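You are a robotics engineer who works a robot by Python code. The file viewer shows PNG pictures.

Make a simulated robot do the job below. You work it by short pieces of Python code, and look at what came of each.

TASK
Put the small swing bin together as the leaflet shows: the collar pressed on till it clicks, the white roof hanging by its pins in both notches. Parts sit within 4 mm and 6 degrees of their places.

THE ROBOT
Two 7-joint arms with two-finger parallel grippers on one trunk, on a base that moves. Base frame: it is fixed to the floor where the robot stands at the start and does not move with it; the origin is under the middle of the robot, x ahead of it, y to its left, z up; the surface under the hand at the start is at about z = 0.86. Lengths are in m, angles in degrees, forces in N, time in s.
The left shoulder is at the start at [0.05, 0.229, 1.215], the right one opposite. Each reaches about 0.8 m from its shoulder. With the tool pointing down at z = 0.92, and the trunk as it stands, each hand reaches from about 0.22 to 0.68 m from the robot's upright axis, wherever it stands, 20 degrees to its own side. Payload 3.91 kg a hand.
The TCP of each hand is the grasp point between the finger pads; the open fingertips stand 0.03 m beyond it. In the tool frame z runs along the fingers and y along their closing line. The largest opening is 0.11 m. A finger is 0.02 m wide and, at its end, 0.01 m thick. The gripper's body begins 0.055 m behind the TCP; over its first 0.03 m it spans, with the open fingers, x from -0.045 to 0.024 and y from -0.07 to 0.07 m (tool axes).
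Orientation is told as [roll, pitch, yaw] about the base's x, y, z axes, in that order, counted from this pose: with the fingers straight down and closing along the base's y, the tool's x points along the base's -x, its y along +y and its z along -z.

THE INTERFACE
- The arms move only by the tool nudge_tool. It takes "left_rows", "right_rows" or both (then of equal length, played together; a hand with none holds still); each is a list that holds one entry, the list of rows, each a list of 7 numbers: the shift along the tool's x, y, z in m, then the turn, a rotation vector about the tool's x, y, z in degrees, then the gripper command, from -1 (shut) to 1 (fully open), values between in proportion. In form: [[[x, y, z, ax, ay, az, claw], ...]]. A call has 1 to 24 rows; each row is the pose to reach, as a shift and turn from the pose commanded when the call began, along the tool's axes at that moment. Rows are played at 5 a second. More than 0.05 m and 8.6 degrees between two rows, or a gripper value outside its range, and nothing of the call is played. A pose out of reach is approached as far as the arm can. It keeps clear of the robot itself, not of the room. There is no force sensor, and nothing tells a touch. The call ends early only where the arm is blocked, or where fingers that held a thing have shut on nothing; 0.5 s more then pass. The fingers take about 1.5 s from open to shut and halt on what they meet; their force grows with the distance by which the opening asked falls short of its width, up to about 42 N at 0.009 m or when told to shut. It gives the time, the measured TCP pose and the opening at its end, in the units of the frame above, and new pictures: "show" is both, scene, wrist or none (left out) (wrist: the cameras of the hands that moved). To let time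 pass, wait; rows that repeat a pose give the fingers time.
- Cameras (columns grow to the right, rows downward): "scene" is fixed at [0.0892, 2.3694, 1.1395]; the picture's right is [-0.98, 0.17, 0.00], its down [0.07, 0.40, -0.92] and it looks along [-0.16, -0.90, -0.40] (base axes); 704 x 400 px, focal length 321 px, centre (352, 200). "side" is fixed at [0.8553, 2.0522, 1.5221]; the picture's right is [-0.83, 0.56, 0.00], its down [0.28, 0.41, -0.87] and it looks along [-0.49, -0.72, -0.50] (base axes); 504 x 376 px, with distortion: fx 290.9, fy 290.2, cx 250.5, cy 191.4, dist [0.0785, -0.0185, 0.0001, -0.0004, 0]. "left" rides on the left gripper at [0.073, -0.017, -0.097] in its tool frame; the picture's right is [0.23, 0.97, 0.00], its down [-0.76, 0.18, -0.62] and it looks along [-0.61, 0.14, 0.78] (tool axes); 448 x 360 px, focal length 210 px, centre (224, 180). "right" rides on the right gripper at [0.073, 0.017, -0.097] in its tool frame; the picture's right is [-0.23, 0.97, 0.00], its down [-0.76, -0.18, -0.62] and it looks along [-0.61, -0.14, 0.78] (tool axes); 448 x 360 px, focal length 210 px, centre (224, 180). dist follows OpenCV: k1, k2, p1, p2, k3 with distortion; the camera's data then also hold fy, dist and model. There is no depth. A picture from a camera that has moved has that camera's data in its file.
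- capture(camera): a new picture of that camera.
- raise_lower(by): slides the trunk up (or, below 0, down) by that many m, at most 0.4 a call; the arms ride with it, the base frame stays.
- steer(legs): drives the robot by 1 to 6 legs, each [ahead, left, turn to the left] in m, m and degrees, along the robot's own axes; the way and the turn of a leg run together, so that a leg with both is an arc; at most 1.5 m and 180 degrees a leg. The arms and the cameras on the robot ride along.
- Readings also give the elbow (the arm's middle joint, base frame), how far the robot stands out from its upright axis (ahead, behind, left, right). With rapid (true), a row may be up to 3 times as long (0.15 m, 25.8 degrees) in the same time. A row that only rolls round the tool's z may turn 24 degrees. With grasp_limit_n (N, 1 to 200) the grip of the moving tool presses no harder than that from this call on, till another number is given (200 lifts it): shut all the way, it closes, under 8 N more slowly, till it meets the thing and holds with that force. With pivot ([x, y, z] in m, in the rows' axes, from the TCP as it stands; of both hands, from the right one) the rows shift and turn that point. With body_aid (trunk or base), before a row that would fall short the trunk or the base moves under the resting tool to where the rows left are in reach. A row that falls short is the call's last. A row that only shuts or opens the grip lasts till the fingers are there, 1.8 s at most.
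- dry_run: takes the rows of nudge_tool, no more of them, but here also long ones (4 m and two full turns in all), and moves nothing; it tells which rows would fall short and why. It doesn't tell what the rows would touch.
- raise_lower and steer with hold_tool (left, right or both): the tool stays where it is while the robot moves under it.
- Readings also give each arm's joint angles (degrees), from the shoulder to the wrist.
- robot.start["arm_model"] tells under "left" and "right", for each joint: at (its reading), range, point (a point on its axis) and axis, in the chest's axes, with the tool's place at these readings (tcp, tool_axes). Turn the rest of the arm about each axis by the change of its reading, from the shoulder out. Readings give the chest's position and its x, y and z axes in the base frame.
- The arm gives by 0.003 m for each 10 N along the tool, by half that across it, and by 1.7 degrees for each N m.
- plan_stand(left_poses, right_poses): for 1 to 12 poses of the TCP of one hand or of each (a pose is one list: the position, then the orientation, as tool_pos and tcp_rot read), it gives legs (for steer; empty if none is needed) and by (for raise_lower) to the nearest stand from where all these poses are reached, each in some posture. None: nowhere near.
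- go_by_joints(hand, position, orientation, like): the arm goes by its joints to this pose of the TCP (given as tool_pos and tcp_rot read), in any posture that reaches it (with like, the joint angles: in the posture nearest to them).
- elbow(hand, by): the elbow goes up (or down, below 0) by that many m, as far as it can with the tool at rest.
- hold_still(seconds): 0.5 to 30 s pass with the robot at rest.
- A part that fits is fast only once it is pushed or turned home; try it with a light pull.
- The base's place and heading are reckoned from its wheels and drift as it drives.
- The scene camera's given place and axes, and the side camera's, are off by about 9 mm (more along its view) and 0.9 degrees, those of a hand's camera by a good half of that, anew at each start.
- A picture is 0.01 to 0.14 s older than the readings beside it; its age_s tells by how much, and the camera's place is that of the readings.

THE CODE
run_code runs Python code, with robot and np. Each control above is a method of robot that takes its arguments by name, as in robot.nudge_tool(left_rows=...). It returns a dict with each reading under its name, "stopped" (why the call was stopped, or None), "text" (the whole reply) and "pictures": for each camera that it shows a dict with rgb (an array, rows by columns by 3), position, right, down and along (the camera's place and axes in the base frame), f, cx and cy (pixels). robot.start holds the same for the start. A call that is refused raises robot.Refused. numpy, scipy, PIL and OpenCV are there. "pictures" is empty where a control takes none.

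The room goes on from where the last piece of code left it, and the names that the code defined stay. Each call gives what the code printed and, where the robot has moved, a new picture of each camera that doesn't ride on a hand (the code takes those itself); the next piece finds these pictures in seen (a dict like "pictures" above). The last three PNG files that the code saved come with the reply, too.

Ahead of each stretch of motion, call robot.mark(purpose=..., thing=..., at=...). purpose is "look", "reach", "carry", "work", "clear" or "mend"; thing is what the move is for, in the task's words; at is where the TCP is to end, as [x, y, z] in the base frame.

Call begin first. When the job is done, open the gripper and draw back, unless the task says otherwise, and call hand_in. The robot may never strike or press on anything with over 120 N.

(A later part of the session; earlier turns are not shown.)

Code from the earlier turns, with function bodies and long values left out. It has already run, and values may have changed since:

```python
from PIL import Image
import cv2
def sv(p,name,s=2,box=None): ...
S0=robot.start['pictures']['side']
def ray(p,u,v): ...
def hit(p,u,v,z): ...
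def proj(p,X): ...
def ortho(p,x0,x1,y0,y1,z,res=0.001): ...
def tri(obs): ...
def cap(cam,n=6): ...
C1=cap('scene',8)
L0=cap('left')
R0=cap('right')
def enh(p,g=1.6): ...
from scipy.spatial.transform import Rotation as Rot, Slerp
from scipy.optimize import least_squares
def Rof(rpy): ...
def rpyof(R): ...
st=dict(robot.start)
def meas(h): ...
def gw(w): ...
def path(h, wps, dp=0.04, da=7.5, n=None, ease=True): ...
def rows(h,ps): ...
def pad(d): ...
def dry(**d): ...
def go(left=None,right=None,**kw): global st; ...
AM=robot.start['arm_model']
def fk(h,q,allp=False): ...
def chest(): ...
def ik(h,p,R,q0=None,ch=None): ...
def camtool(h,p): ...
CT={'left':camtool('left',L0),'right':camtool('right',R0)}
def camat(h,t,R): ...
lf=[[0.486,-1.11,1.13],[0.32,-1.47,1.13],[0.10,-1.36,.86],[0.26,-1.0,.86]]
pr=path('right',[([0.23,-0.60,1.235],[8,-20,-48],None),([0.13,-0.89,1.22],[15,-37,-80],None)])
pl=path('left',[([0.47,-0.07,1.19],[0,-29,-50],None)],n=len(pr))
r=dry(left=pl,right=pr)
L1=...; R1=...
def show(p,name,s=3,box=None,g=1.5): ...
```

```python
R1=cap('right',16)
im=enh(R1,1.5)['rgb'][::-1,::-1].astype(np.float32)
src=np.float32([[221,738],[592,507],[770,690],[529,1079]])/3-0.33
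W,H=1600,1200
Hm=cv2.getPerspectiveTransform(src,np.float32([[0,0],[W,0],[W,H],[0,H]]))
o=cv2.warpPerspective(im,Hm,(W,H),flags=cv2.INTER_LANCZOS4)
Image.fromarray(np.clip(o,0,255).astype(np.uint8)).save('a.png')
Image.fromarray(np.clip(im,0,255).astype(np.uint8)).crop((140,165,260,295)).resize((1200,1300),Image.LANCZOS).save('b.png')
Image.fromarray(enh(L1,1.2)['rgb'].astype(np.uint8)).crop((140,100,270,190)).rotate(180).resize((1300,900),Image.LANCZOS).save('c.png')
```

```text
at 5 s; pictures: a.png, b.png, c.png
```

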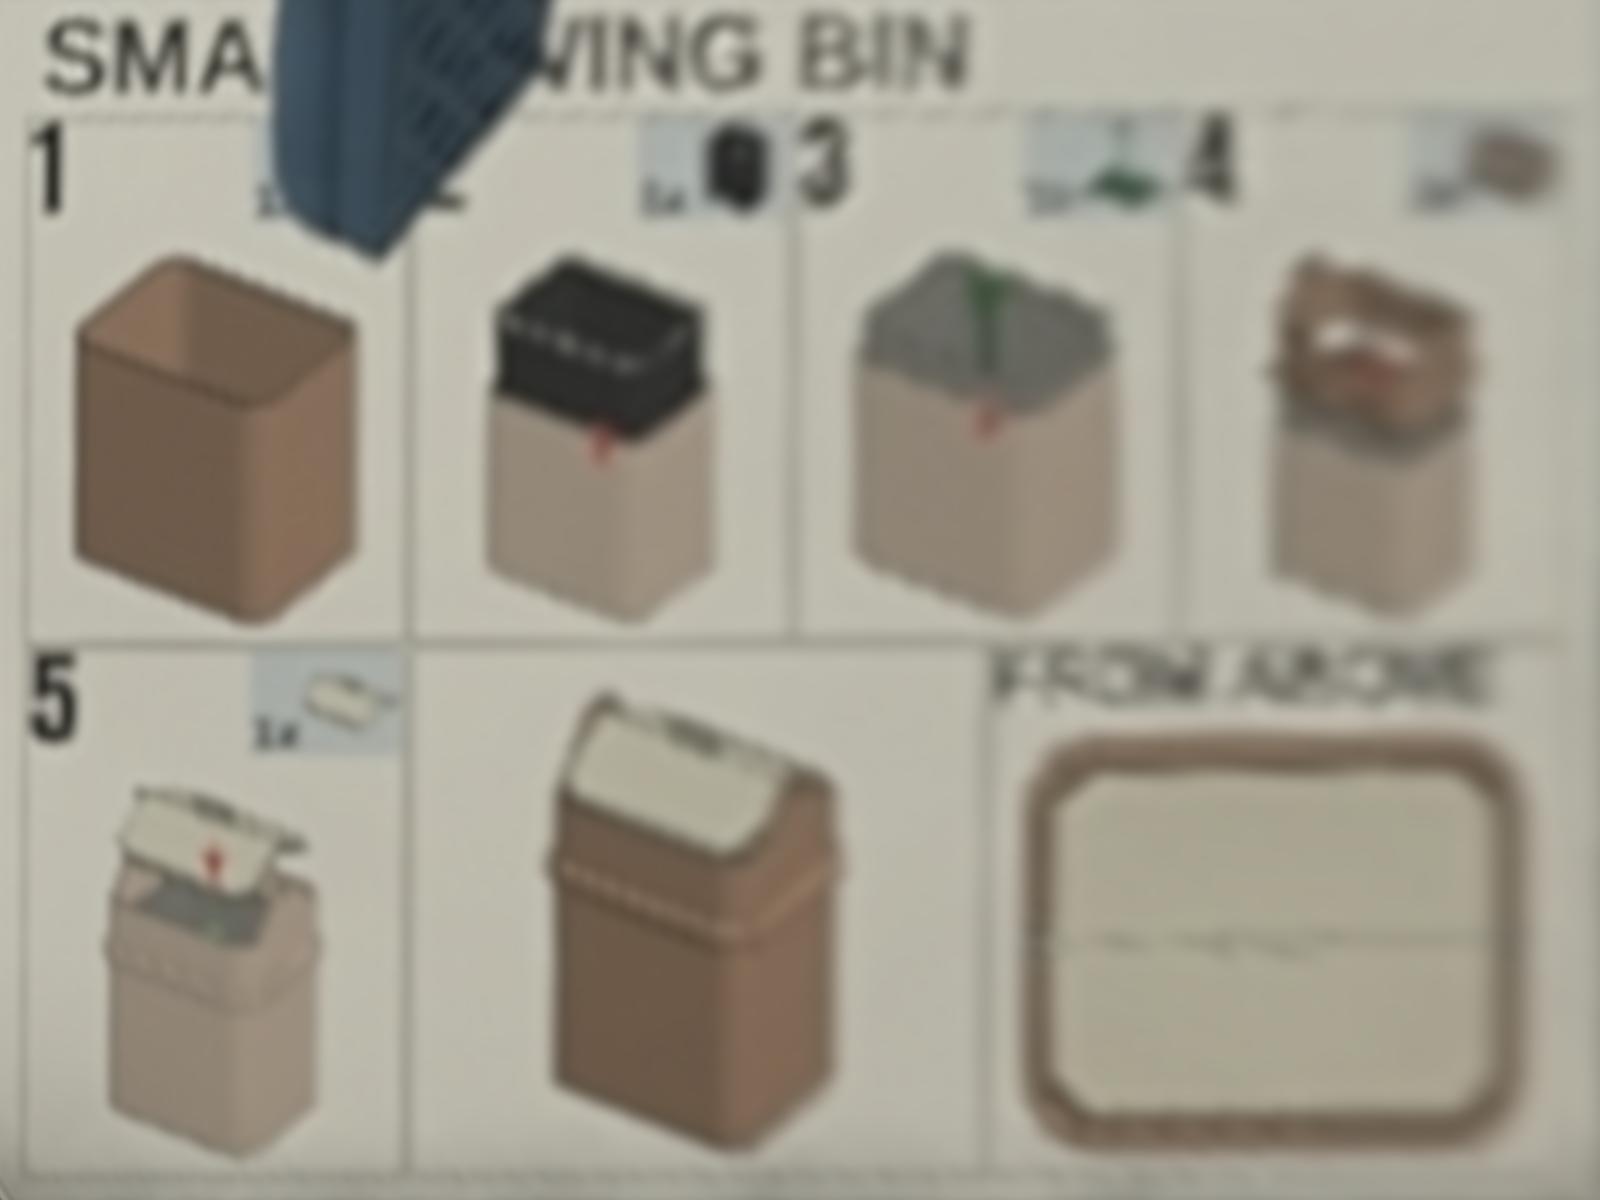

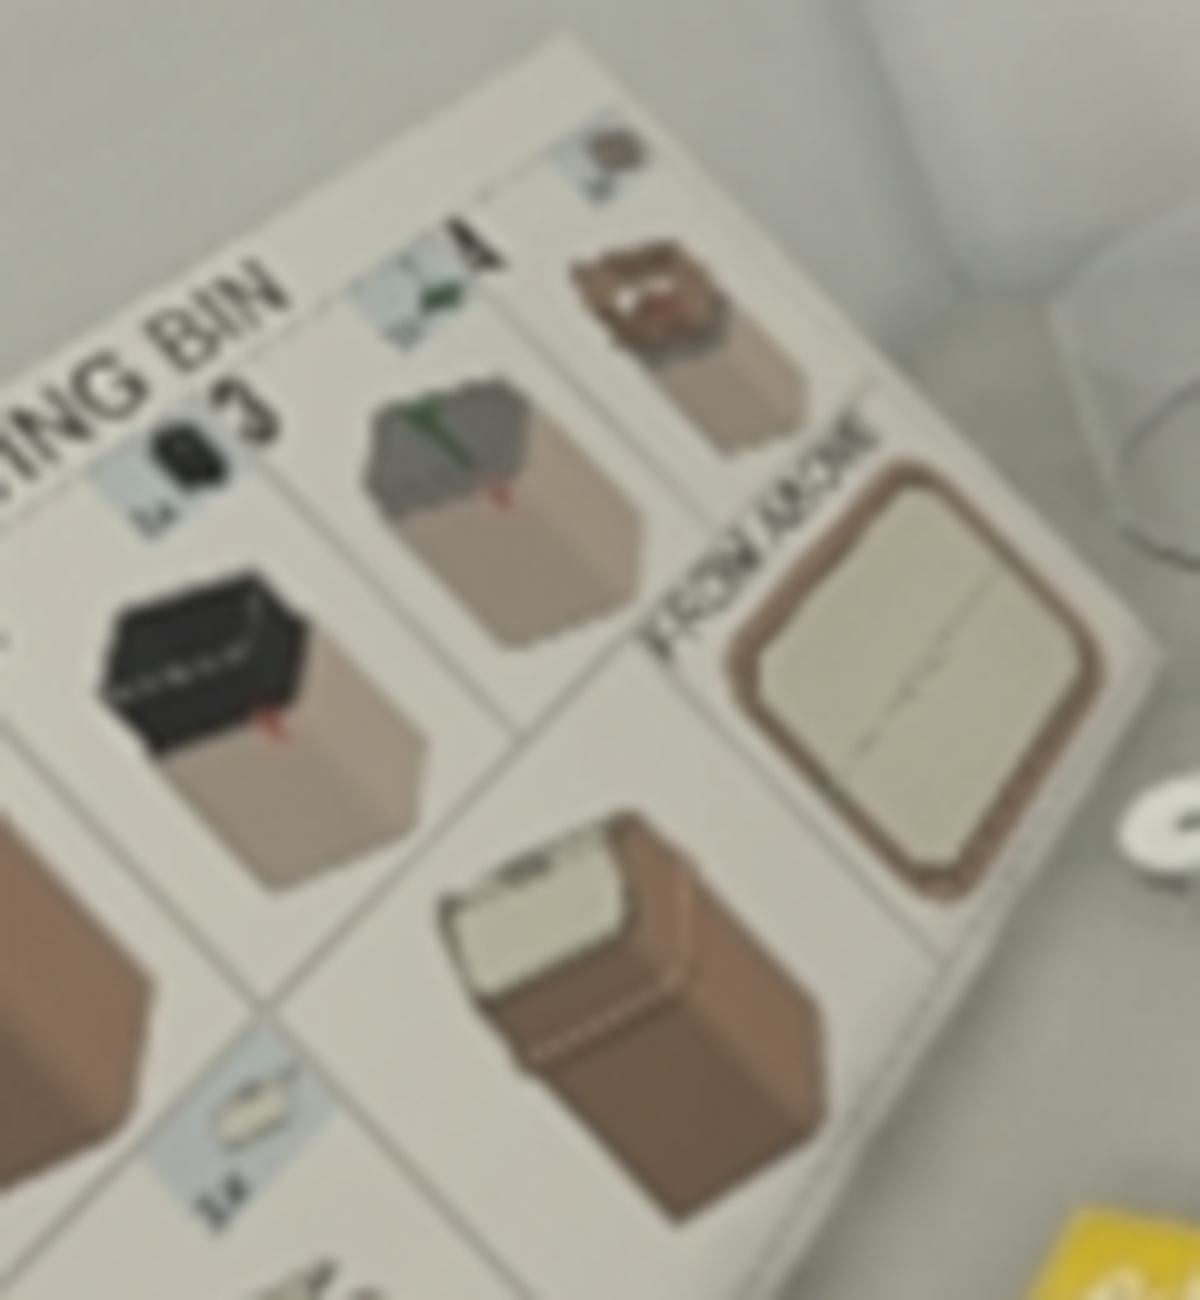

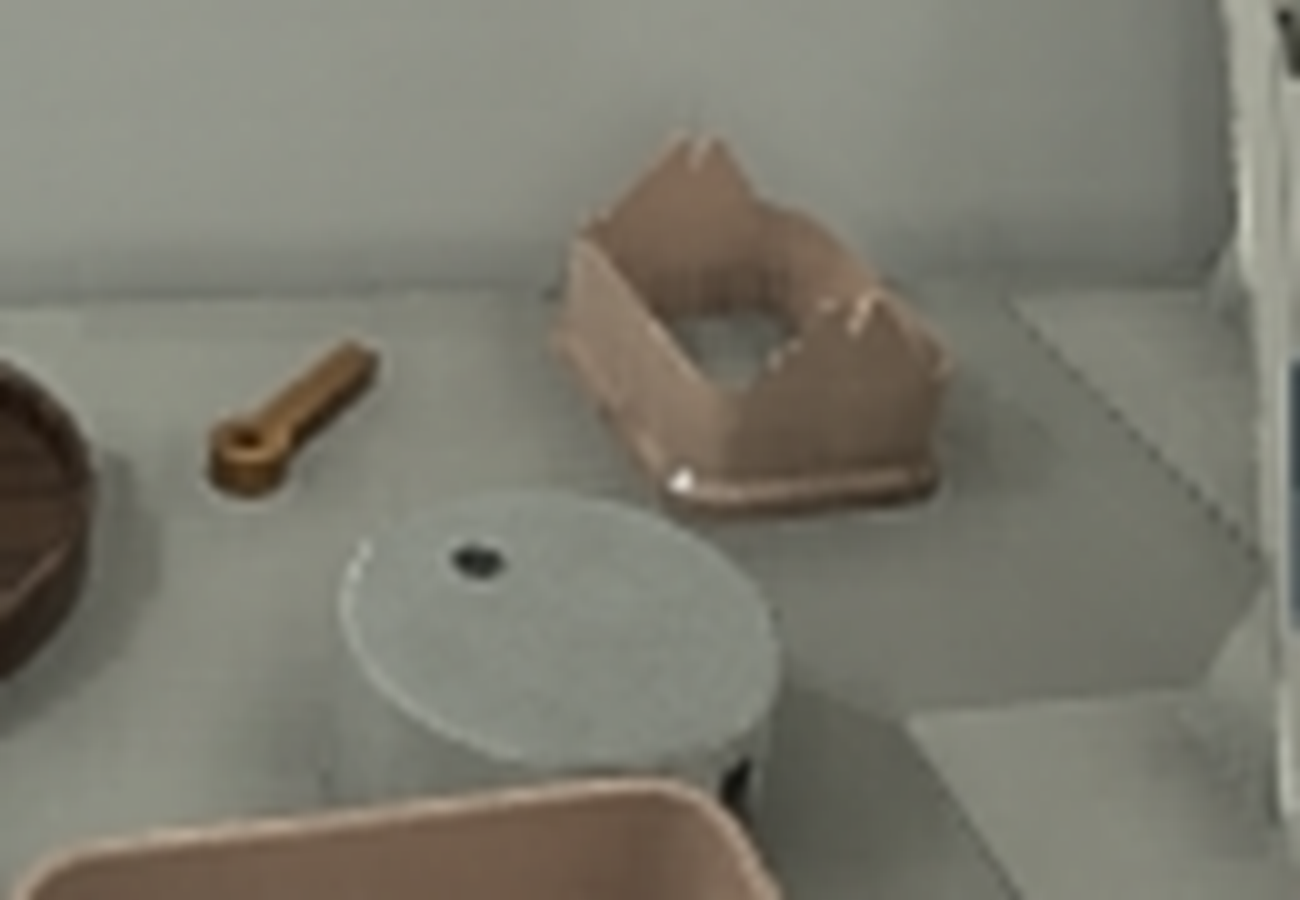

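```python
an=np.radians(-24); NT=np.array([[np.cos(an),np.sin(an),0],[-np.sin(an),np.cos(an),0],[0,0,1]])
nt=lambda X: NT@np.array(X); xy=lambda X: NT.T@np.array(X)
def px(u,v,s,o=(0,0)): return (o[0]+u/s,o[1]+v/s)
cc=lambda u,v:(270-u/10,190-v/10)
print('stone hole',tri([(L0,*px(386,515,2.5)),(L1,*px(934,309,3))]))
print('knob',tri([(L0,*px(475,479,2.5)),(L1,*px(1033,172,3))]))
print('pin',tri([(L0,*px(78,86,2.5)),(L1,*px(383,68,3))]))
print('leaf BL',tri([(R0,*px(587,393,2.5)),(L1,*px(413,166,3))]))
print('grate corner',tri([(L0,*px(421,393,2.5)),(L1,*px(890,108,3))]))
for z in(.86,.87):
  for n,q in dict(nl=(680,520),nr=(940,495),fl=(553,355),wall1=(100,305),wall2=(1100,290),stand=(905,718)).items(): print(z,n,nt(hit(L1,*cc(*q),z)))
  print('leafBL',nt(hit(L1,*px(413,166,3),z)))
for z in(.92,.93,.94): print(z,nt(hit(L1,*cc(700,135),z)),nt(hit(L1,*cc(868,295),z)), 'stone',nt(hit(L1,*cc(560,625),z)))
for z in(1.11,1.12,1.13,1.14): print('leafTL',nt(hit(L1,*px(445,611,3),z)),nt(hit(L1,*px(440,670,3),z)))
print(tri([(L1,*px(445,611,3)),(S0,82.8,84.7)]))
print('legs',nt(hit(R0,*px(445,100,2.5),0)),nt(hit(L0,*px(695,258,2.5),0)))
from PIL import ImageDraw
im=Image.fromarray(enh(C1,1.8)['rgb'].astype(np.uint8)).crop((250,0,370,230)).resize((600,1150),Image.LANCZOS);d=ImageDraw.Draw(im)
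for x in(-.2,-.1,0,.1,.2):
    q=(proj(C1,[[x,.1,z] for z in(0,1.4)])-[250,0])*5; d.line([tuple(a) for a in q],fill='red' if x==0 else 'yellow')
for z in(0,.4,.78,.86,1.0):
    q=(proj(C1,[[x,.1,z] for x in(-.2,.2)])-[250,0])*5; d.line([tuple(a) for a in q],fill='cyan')
im.save('a.png')
```

```text
stone hole (array([ 0.6775, -0.0771,  0.9651]), [0.0008741736886482923, 0.0008741736886481562])
knob (array([ 0.5581, -0.011 ,  1.0352]), [0.00036627197304787377, 0.00036627197304793627])
pin (array([ 0.428 , -0.2625,  0.917 ]), [0.0002102037527212263, 0.000210203752721082])
leaf BL (array([ 0.4727, -0.3384,  0.8702]), [0.005408630467496587, 0.005408630467496712])
grate corner (array([ 0.5785, -0.0635,  0.9284]), [0.00017001426722368512, 0.00017001426722358608])
0.86 nl [ 0.8763 -0.0934  0.86  ]
0.86 nr [ 0.8821 -0.1896  0.86  ]
0.86 fl [ 0.9816 -0.082   0.86  ]
0.86 wall1 [1.0273 0.078  0.86  ]
0.86 wall2 [ 1.0189 -0.3314  0.86  ]
0.86 stand [ 0.7758 -0.1255  0.86  ]
leafBL [ 0.5821 -0.1267  0.86  ]
0.87 nl [ 0.8624 -0.0867  0.87  ]
0.87 nr [ 0.8681 -0.1804  0.87  ]
0.87 fl [ 0.965  -0.0756  0.87  ]
0.87 wall1 [1.0095 0.0801 0.87  ]
0.87 wall2 [ 1.0013 -0.3184  0.87  ]
0.87 stand [ 0.7646 -0.118   0.87  ]
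leafBL [ 0.576  -0.1191  0.87  ]
0.92 [ 1.0433 -0.1528  0.92  ] [ 0.9139 -0.1652  0.92  ] stone [ 0.7523 -0.0065  0.92  ]
0.93 [ 1.0216 -0.1431  0.93  ] [ 0.8963 -0.1551  0.93  ] stone [ 0.7397 -0.0014  0.93  ]
0.94 [ 0.9999 -0.1333  0.94  ] [ 0.8786 -0.1449  0.94  ] stone [0.7271 0.0038 0.94  ]
leafTL [ 0.7933 -0.1674  1.11  ] [ 1.0661 -0.3533  1.11  ]
leafTL [ 0.759  -0.1421  1.12  ] [ 1.0106 -0.3136  1.12  ]
leafTL [ 0.7248 -0.1168  1.13  ] [ 0.9552 -0.2738  1.13  ]
leafTL [ 0.6905 -0.0915  1.14  ] [ 0.8998 -0.2341  1.14  ]
(array([ 0.602 , -0.3792,  1.1361]), [6.83952414259411e-05, 6.839524142642324e-05])
legs [ 0.4546 -0.4054  0.    ] [0.4595 0.645  0.    ]
at 5 s; pictures: a.png
```

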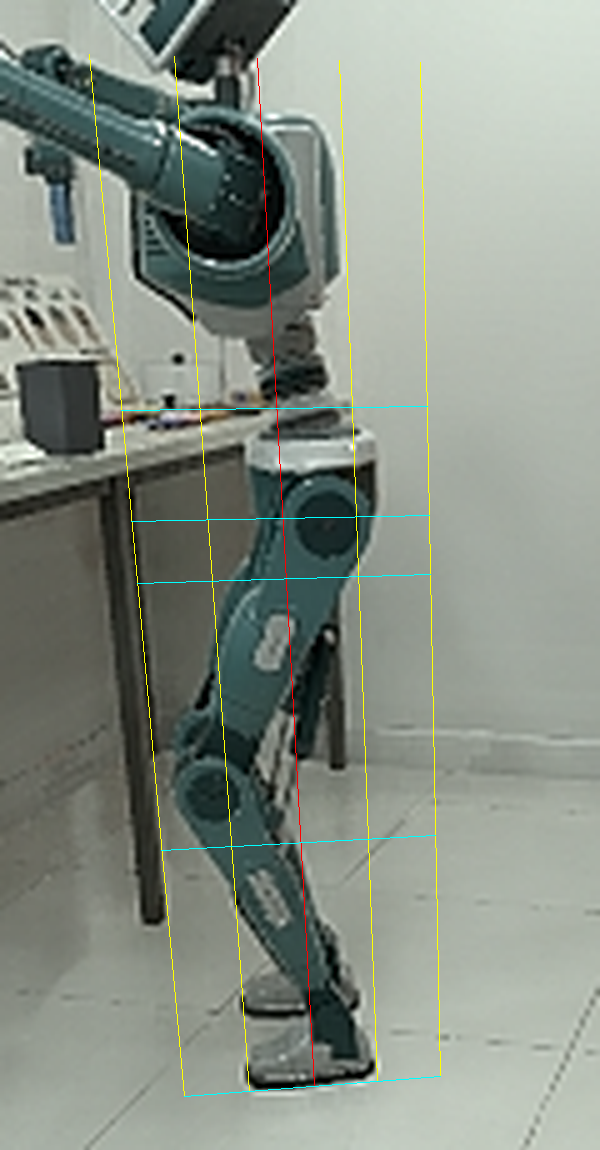

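```python
L0['hand']='left';L0['pose']=(np.array(robot.start['left_tool_pos']),Rof(robot.start['left_tcp_rot']))
R0['hand']='right';R0['pose']=(np.array(robot.start['right_tool_pos']),Rof(robot.start['right_tcp_rot']))
L1['hand']='left';L1['pose']=meas('left');R1['hand']='right';R1['pose']=meas('right')
def camtool(p):
    t,R=p['pose']; return dict(position=R.T@(np.array(p['position'])-t),**{k:R.T@np.array(p[k]) for k in('right','down','along')})
for p in(L0,L1,R0,R1): print(camtool(p))
CT={'left':camtool(L0),'right':camtool(R0)}
def over(p,curves,name,box=None,s=None,g=1.5,pts=None,gamma=1):
    box=box or (0,0,448,360); s=s or int(min(1400/(box[2]-box[0]),1100/(box[3]-box[1])))
    a=np.clip(np.asarray(p['rgb'],float)*g/255,0,1)**gamma*255
    im=Image.fromarray(a.astype(np.uint8)).crop(box); im=im.resize((im.width*s,im.height*s),Image.BICUBIC); d=ImageDraw.Draw(im)
    cols=['red','cyan','yellow','magenta','lime','orange']
    for i,c in enumerate(curves):
        q=(proj(p,c)-box[:2])*s
        if len(q)==1: d.ellipse([*(q[0]-3),*(q[0]+3)],outline=cols[i%6])
        else: d.line([tuple(a) for a in q],fill=cols[i%6])
    if pts is not None:
        for q in (np.array(pts)-box[:2])*s: d.ellipse([*(q-1.5),*(q+1.5)],fill='lime')
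    im.save(name); print(name,'box',box,'scale',s); return im
def T2W(p,X): t,R=p['pose']; return np.atleast_2d(X)@R.T+t
def fing(p,w=.11): return [T2W(p,[[-.01,s*w/2,-.04],[-.01,s*w/2,.03],[.01,s*w/2,.03],[.01,s*w/2,-.04]]) for s in(-1,1)]
over(L1,fing(L1),'a.png',(30,100,380,300),4,g=1.8);over(R1,fing(R1),'b.png',(70,90,420,290),4,g=1.8);
```

```text
{'position': array([ 0.0726, -0.0171, -0.0977]), 'right': array([ 0.2269,  0.9739, -0.0007]), 'down': array([-0.7621,  0.1772, -0.6228]), 'along': array([-0.6064,  0.1419,  0.7823])}
{'position': array([ 0.0728, -0.0164, -0.0976]), 'right': array([ 0.2248,  0.9744, -0.0003]), 'down': array([-0.7604,  0.1753, -0.6254]), 'along': array([-0.6094,  0.1408,  0.7802])}
{'position': array([ 0.0724,  0.0171, -0.0967]), 'right': array([-0.2277,  0.9738, -0.0007]), 'down': array([-0.7604, -0.1783, -0.6244]), 'along': array([-0.6082, -0.1416,  0.781 ])}
{'position': array([ 0.0745,  0.0176, -0.0956]), 'right': array([-0.2261,  0.9741, -0.0004]), 'down': array([-0.7613, -0.177 , -0.6238]), 'along': array([-0.6077, -0.1408,  0.7817])}
a.png box (30, 100, 380, 300) scale 4
b.png box (70, 90, 420, 290) scale 4
at 5 s; pictures: a.png, b.png
```

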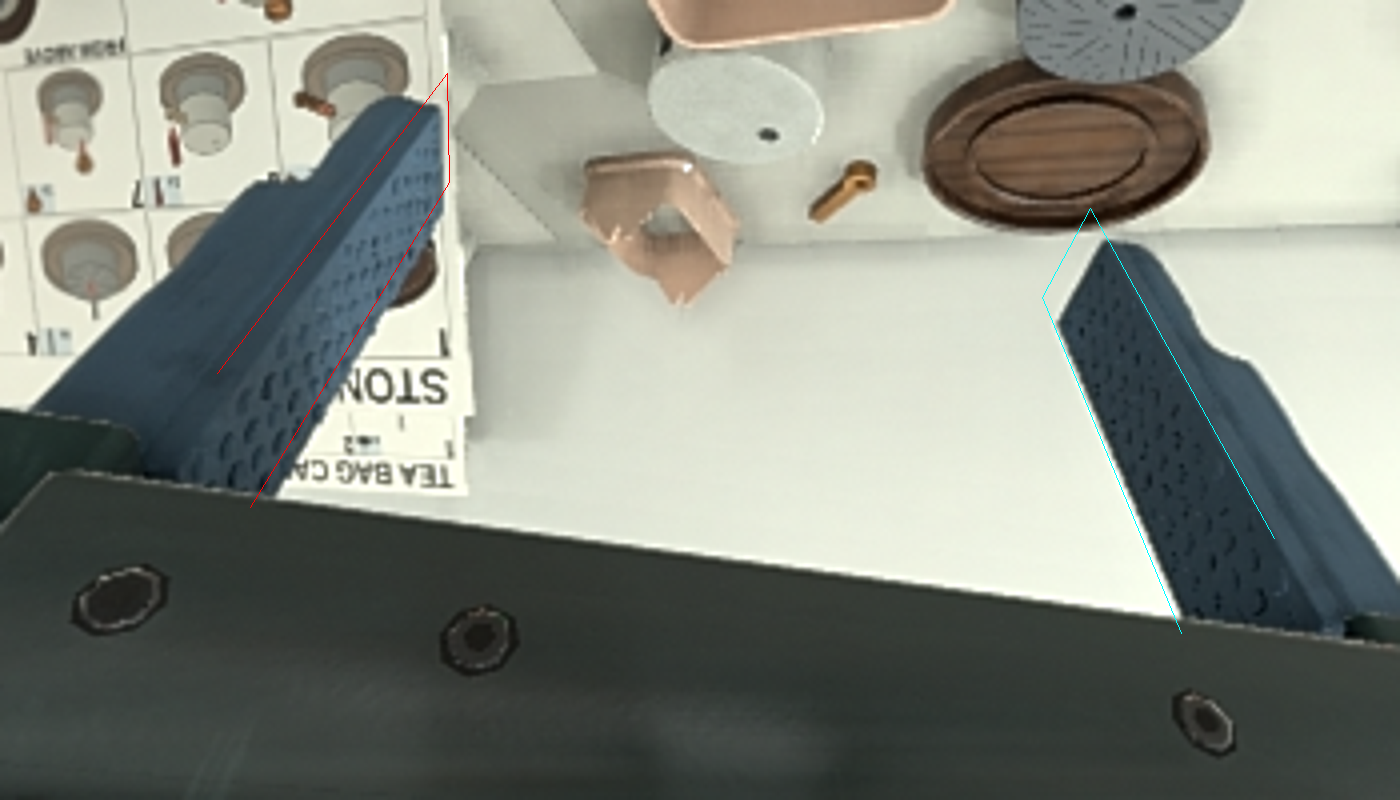

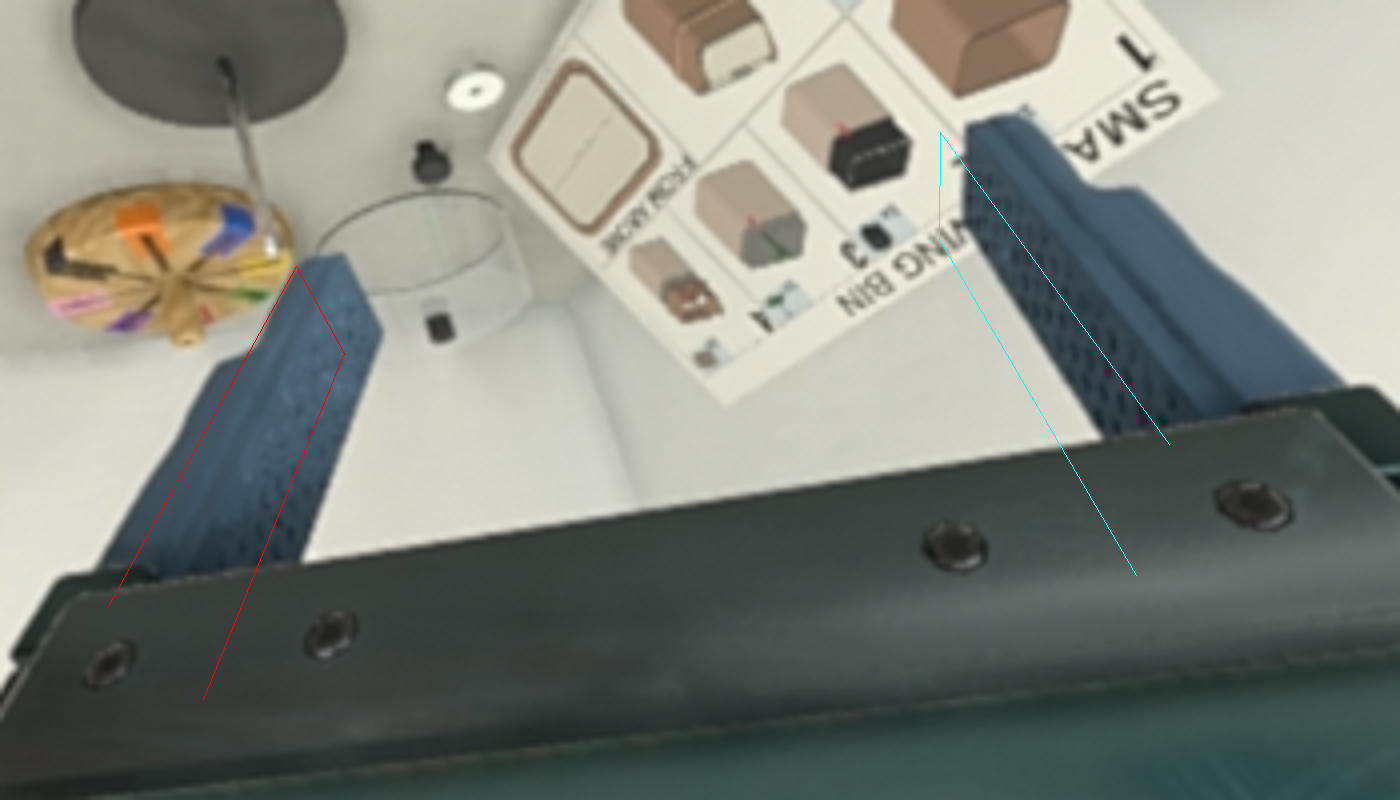

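```python
def nomcam(h):
    s=-1 if h=='left' else 1; pos=np.array([.073,s*.017,-.097]); a=np.r_[pos[:2]/np.linalg.norm(pos[:2]),0]; e=np.radians(38.6)
    al=-a*np.sin(e)+np.array([0,0,np.cos(e)]); dn=-a*np.cos(e)-np.array([0,0,np.sin(e)]); return pos,np.c_[np.cross(dn,al),dn,al]
NC={h:nomcam(h) for h in('left','right')}
def prep(p,h):
    p['hand']=h; p['raw']=(np.array(p['position']),Rot.from_matrix(np.c_[p['right'],p['down'],p['along']]).as_matrix())
    R=p['raw'][1]@NC[h][1].T; p['pose']=(p['raw'][0]-R@NC[h][0],R); return p
for p,h in((L0,'left'),(L1,'left'),(R0,'right'),(R1,'right')): prep(p,h); print(p['pose'][0],rpyof(p['pose'][1]))
CAL={'left':np.zeros(6),'right':np.zeros(6)}
def camT(h,c=None):
    c=CAL[h] if c is None else c; return NC[h][0]+c[:3]/1000,Rot.from_rotvec(c[3:],degrees=True).as_matrix()@NC[h][1]
def mk(pos,Rc): return dict(position=pos,right=Rc[:,0],down=Rc[:,1],along=Rc[:,2],f=209.8,cx=224.,cy=180.)
def cal(p,c=None):
    o,Rc=camT(p['hand'],c); t,R=p['pose']; q=dict(p); q.update(mk(t+R@o,R@Rc)); return q
def camat(h,t,R): o,Rc=camT(h); return mk(np.array(t)+R@o,R@Rc)
def hc(h,n=6): return cal(prep(cap(h,n),h))
la=lambda u,v:px(u,v,4,(30,100)); ra=lambda u,v:px(u,v,4,(70,90))
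GF={'left':np.array([la(441,106),la(443,207),la(1104,241),la(1058,323),la(120,599),la(479,639),la(1205,723),px(1182,864,3),la(52,472),px(1193,793,3)]),
    'right':np.array([ra(343,254),ra(383,334),ra(966,125),ra(964,222),ra(110,663),ra(331,634),ra(955,546),ra(1254,504),ra(78,597),ra(1315,410)])}
def gpts(g):
    w,zt,yt,xs,y1,y2,zs,xb,yb,zb=g/1000
    return np.array([[w,-yt,zt],[-w,-yt,zt],[w,yt,zt],[-w,yt,zt],[xs,-y2,zs],[xs,-y1,zs],[xs,y1,zs],[xs,y2,zs],[xb,-yb,zb],[xb,yb,zb]])
g0=np.array([9,30,55,24,20,45,-62,22,55,-52.])
V=dict(L0=L0,L1=L1,R0=R0)
# shared points: (observations, height above table or None)
PTS={'hole':([('L0',px(386,515,2.5)),('L1',px(934,309,3))],None),
 'knob':([('L0',px(475,479,2.5)),('L1',px(1033,174,3))],None),
 'pin':([('L0',px(78,86,2.5)),('L1',px(383,68,3)),('R0',px(647,353,2.5))],None),
 'leafBL':([('R0',px(587,393,2.5)),('L1',px(413,166,3)),('L0',px(26,140,2.5))],None),
 'gr':([('L0',px(421,393,2.5)),('L1',px(890,108,3))],None),
 'tile':([('L0',px(761,119,2.5)),('R0',px(943,45,2.5))],0.0)}
def res_grip(cl,cr,g):
    r=[]
    for h,c in(('left',cl),('right',cr)):
        r+=[((proj(mk(*camT(h,c)),gpts(g))-GF[h])/np.array([.6]*4+[.3]*4+[1]*2)[:,None]).ravel(),c[:3]/4,c[3:]/.45]
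    return np.concatenate(r+[[(g[1]-30)/1,(g[2]-55)/.3,(g[0]-9.5)/1]])
def f(x):
    c={'left':x[:6],'right':x[6:12]}; r=[res_grip(x[:6],x[6:12],x[12:22])]; X=x[22:].reshape(-1,3)
    for (k,(ob,z)),P in zip(PTS.items(),X):
        for v,uv in ob: r.append((proj(cal(V[v],c[V[v]['hand']]),P)[0]-uv)/.7)
        if z is not None: r.append([(P[2]-z)/.002])
    return np.concatenate(r)
X0=[tri([(V[v],*uv) for v,uv in ob])[0] for ob,z in PTS.values()]
s=least_squares(f,np.r_[np.zeros(12),g0,np.ravel(X0)],x_scale='jac')
print(s.x[:6],s.x[6:12],s.x[12:22],s.x[22:].reshape(-1,3),s.fun.round(1),sep='\n')
CAL={'left':s.x[:6].copy(),'right':s.x[6:12].copy()}; g0=s.x[12:22].copy()
```

```text
[0.4178 0.0075 1.1711] [0.0223 0.085  0.1086]
[ 0.4698 -0.0714  1.1898] [  0.0042 -29.1069 -49.9318]
[ 0.271  -0.3167  1.1993] [ 0.0297  0.0489 -0.1517]
[ 0.1326 -0.8893  1.2154] [ 15.2941 -36.9074 -79.9501]
[ 0.9691 -0.3706  4.0875 -0.0855  0.1954  0.4116]
[ 4.1268 -5.4971 -7.2399  0.0215 -0.063  -0.1556]
[  9.3034  28.6581  55.3794  23.5069  24.7565  45.1237 -64.5645  21.3994
  55.2987 -54.8948]
[[ 0.7137 -0.0878  0.9258]
 [ 0.5885 -0.0139  0.9965]
 [ 0.4299 -0.2811  0.8873]
 [ 0.4763 -0.3436  0.8614]
 [ 0.6051 -0.0726  0.8822]
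 [ 0.3847  0.4246 -0.    ]]
[-0.   0.9  0.2  1.3  0.  -0.2  0.1 -0.1  0.5 -0.8 -0.5  0.3 -0.2  0.1
  0.4  0.2  0.  -0.5 -0.3  0.5  0.2 -0.1  1.  -0.2  0.4  0.9  0.6 -0.5
  0.5 -0.9  0.1 -0.5 -0.4 -0.5 -0.1  0.8  0.2 -0.8 -0.1  0.   0.   0.3
 -0.4  0.4 -0.2 -0.1  1.  -1.4 -1.8  0.  -0.1 -0.3 -1.3  1.3 -0.2 -0.1
  0.2 -0.  -0.2 -0.7  0.5  0.1 -0.5  0.   0.1 -0.2 -0.6 -0.3  1.  -0.3
  1.4 -0.2 -1.3 -0.2  0.3 -0.7  0.5  0.2 -0.5 -0.4  0.3  0.2 -0.4 -0. ]
at 5 s; pictures: none, as the robot has not moved
```

```python
L0,L1,R0=cal(L0),cal(L1),cal(R0)
print('bin top',tri([(L0,*px(152,281,2.5)),(R0,*px(772,461,2.5)),(L1,*px(537,203,3))]))
print('liner top',tri([(R0,*px(415,322,2.5)),(L1,*px(85,310,3))]))
print('liner bot',tri([(R0,*px(451,252,2.5)),(L1,*px(50,8,3))]))
for q in((533,200),(790,150),(810,312),(595,340)): print(hit(L1,*px(*q,3),.975))
for q in((222,268),(418,318),(405,420),(228,378)): print('lin',hit(R0,*px(*q,2.5),.99))
for q in((320,203),(455,248)): print('linb',hit(R0,*px(*q,2.5),.86))
print(hit(L1,*px(185,148,3),.86))
for q in((418,393),(513,333),(563,398),(470,450)): print('gr',hit(L0,*px(*q,2.5),.875))
```

```text
bin top (array([ 0.4938, -0.2011,  0.9823]), [0.001751964923137256, 0.00047887746513832185, 0.0012863973564112264])
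liner top (array([ 0.3475, -0.4386,  0.9991]), [0.03488394318811209, 0.03488394318811209])
liner bot (array([ 0.3079, -0.4213,  0.8726]), [0.00208658569469174, 0.002086585694691783])
[ 0.4936 -0.2061  0.975 ]
[ 0.5408 -0.0936  0.975 ]
[ 0.6289 -0.1299  0.975 ]
[ 0.5804 -0.2511  0.975 ]
lin [ 0.2561 -0.5274  0.99  ]
lin [ 0.3126 -0.4255  0.99  ]
lin [ 0.3848 -0.4659  0.99  ]
lin [ 0.3241 -0.5704  0.99  ]
linb [ 0.2541 -0.5128  0.86  ]
linb [ 0.3109 -0.4215  0.86  ]
[ 0.3784 -0.469   0.86  ]
gr [ 0.6094 -0.0753  0.875 ]
gr [ 0.5353 -0.0042  0.875 ]
gr [0.5867 0.049  0.875 ]
gr [ 0.6626 -0.0237  0.875 ]
at 5 s; pictures: none, as the robot has not moved
```

```python
for t,rpy in(([0.43,0.12,1.12],[0,-42,-50]),([0.43,0.12,1.12],[-15,-40,-35]),([0.43,0.12,1.12],[-22,-35,-25])):
    print(ik('left',t,Rof(rpy)),proj(camat('left',t,Rof(rpy)),[[.561,-.17,.98],[.561,-.17,1.05],[.598,-.013,.99],[.598,-.013,.87]]).round(0).tolist())
q=None
for t,rpy in(([.22,-.7,1.2],[5,-15,-100]),([.317,-.492,1.10],[0,0,-122]),([.317,-.492,1.01],[0,0,-122]),([.317,-.492,1.17],[0,0,-122]),([.561,-.17,1.17],[0,0,-112]),([.561,-.17,1.02],[0,0,-112]),([.598,-.013,1.10],[0,0,-134]),([.598,-.013,1.0],[0,0,-134]),([.598,-.013,1.0],[0,0,-44]),([.598,-.013,1.17],[0,0,-44]),([.561,-.17,1.17],[0,0,-112]),([.561,-.17,1.17],[0,0,-22])):
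    o=ik('right',t,Rof(rpy),q);q=o[0];print(t,rpy,o)
pr=path('right',[([0.22,-0.68,1.19],[5,-16,-102],None),([0.317,-0.492,1.10],[0,0,-122],None)])
pl=path('left',[([0.43,0.12,1.12],[-15,-40,-35],None)],n=len(pr))
dry(left=pl,right=pr);
```

```text
(array([  97.,   60.,  -88.,  128.,  -97.,   55., -157.]), 0.0, 0.0) [[169.0, 130.0], [162.0, 163.0], [240.0, 129.0], [249.0, 67.0]]
(array([  96.,   61.,  -87.,  125.,  -89.,   53., -154.]), 0.0, 0.0) [[171.0, 123.0], [157.0, 153.0], [242.0, 137.0], [262.0, 80.0]]
(array([  96.,   60.,  -86.,  124.,  -86.,   55., -147.]), 0.0, 0.0) [[164.0, 121.0], [145.0, 149.0], [234.0, 145.0], [260.0, 94.0]]
[0.22, -0.7, 1.2] [5, -15, -100] (array([  49.,  119.,  -42.,   84.,  -85.,   93., -108.]), 0.0, 0.0)
[0.317, -0.492, 1.1] [0, 0, -122] (array([ 44., 103., -38., 110., -79.,  94., -46.]), 0.0, 0.0)
[0.317, -0.492, 1.01] [0, 0, -122] (array([ 39., 103., -49., 112., -84.,  77., -46.]), 0.0, 0.0)
[0.317, -0.492, 1.17] [0, 0, -122] (array([ 48.,  96., -24., 105., -79., 112., -44.]), 0.0, 0.0)
[0.561, -0.17, 1.17] [0, 0, -112] (array([ 96.,  24., -70.,  65., -95., 112., -27.]), 0.0, 0.0)
[0.561, -0.17, 1.02] [0, 0, -112] (array([  81.,   28.,  -75.,   73., -101.,   98.,  -25.]), 0.0, 0.0)
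[0.598, -0.013, 1.1] [0, 0, -134] (array([  93.,   -5.,  -74.,   35., -101.,  101.,   -7.]), 0.0, 0.0)
[0.598, -0.013, 1.0] [0, 0, -134] (array([  83.,   -3.,  -78.,   38., -104.,   92.,   -6.]), 0.0, 0.0)
[0.598, -0.013, 1.0] [0, 0, -44] (array([  84.,   -3.,  -81.,   38., -101.,   91.,  -96.]), 0.0, 0.0)
[0.598, -0.013, 1.17] [0, 0, -44] (array([ 102.,  -11.,  -76.,   21.,  -96.,  105., -104.]), 0.0, 0.0)
[0.561, -0.17, 1.17] [0, 0, -112] (array([ 96.,  24., -72.,  65., -93., 111., -27.]), 0.0, 0.0)
[0.561, -0.17, 1.17] [0, 0, -22] (array([  97.,   25.,  -73.,   65.,  -93.,  111., -117.]), 0.0, 0.0)
12 rows: every row is in reach
at 5 s; pictures: scene, side
```

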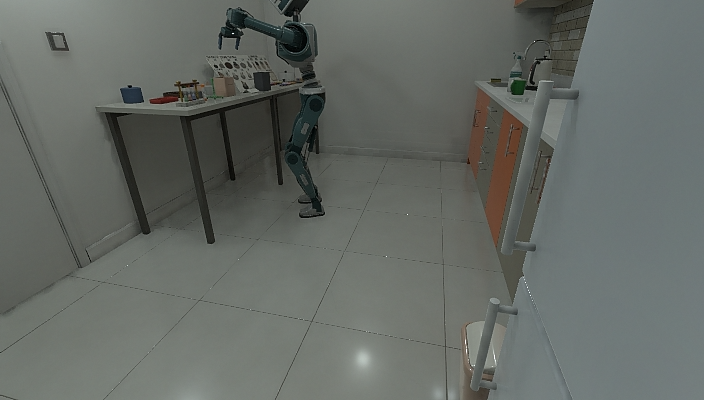

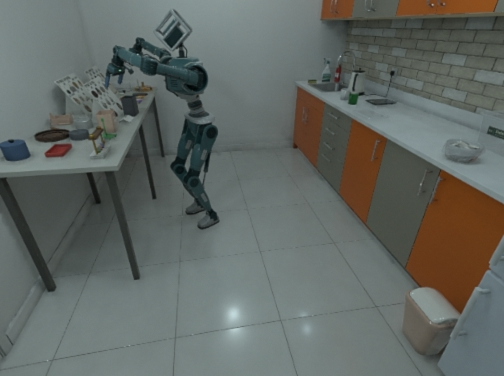

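```python
t,rpy=[0.42,0.13,1.12],[-18,-37,-37]
print(ik('left',t,Rof(rpy)),proj(camat('left',t,Rof(rpy)),[[.561,-.17,.98],[.561,-.17,1.05],[.598,-.013,.99],[.598,-.013,.87]]).round(0).tolist())
pl=path('left',[(t,rpy,None)],n=len(pr))
r=dry(left=pl,right=pr)
if 'every row' in r['text']:
    robot.mark(purpose='reach',thing='dark liner',at=[0.317,-0.492,1.10])
    go(left=pl,right=pr)
    L2=hc('left');R2=hc('right')
def rr(cx,cy,yaw,a,b,r,z,n=6,m=1):
    P=[]
    for k,(sx,sy) in enumerate(((1,1),(-1,1),(-1,-1),(1,-1))):
        for th in np.linspace(k*90,k*90+90,n): P.append([sx*(a/2-r)+r*np.cos(np.radians(th)),sy*(b/2-r)+r*np.sin(np.radians(th)),0])
    P=np.array(P+P[:1]); return Rot.from_euler('z',yaw,degrees=True).apply(P)+[cx,cy,z]
cur=[rr(.561,-.17,67.7,.124,.096,.014,.98),rr(.561,-.17,67.7,.124,.096,.014,.86),rr(.317,-.492,58,.112,.083,.01,1.0),rr(.317,-.492,58,.112,.083,.01,.86),rr(.598,-.013,-43.8,.103,.073,.008,.875)]
over(L2,cur,'a.png');over(R2,cur[2:4],'b.png');
```

```text
(array([  95.,   63.,  -85.,  124.,  -80.,   56., -162.]), 0.0, 0.0) [[183.0, 137.0], [168.0, 165.0], [248.0, 151.0], [269.0, 98.0]]
12 rows: every row is in reach
left cmd [0.42 0.13 1.12] [-18. -37. -37.]
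right cmd [ 0.317 -0.492  1.1  ] [   0.    0. -122.]
time_s: 7.9
left_tool_pos: [0.4197, 0.1293, 1.1192]
left_tcp_rot: [-18.1, -37.2, -36.9]
left_gripper_width: 0.11
left_joint angles: [91.8, 62.5, -82.0, 123.9, -81.2, 56.8, -161.8]
left_elbow: [0.2118, 0.4985, 1.2262]
right_tool_pos: [0.3174, -0.494, 1.0979]
right_tcp_rot: [0.0, 0.0, -122.2]
right_gripper_width: 0.1101
right_joint angles: [46.7, 102.1, -39.7, 109.7, -79.6, 94.3, -46.1]
right_elbow: [0.0199, -0.5335, 1.2616]
left joints allow a turn about the tool's z of: [10.0, -340.0]
right joints allow a turn about the tool's z of: [220.0, -120.0]
trunk travel left (down, up): [-0.435, 0.068]
robot x, y, heading: [0.0007, 0.0007, -0.1]
stands out: [0.481, 0.295, 0.557, 0.593]
chest position: [0.0003, -0.0004, 1.2154]
chest axes: [[1.0, -0.0001, -0.0001], [0.0001, 1.0, 0.0001], [0.0001, -0.0001, 1.0]]
a.png box (0, 0, 448, 360) scale 3
b.png box (0, 0, 448, 360) scale 3
at 8 s; pictures: scene, side, a.png, b.png
```

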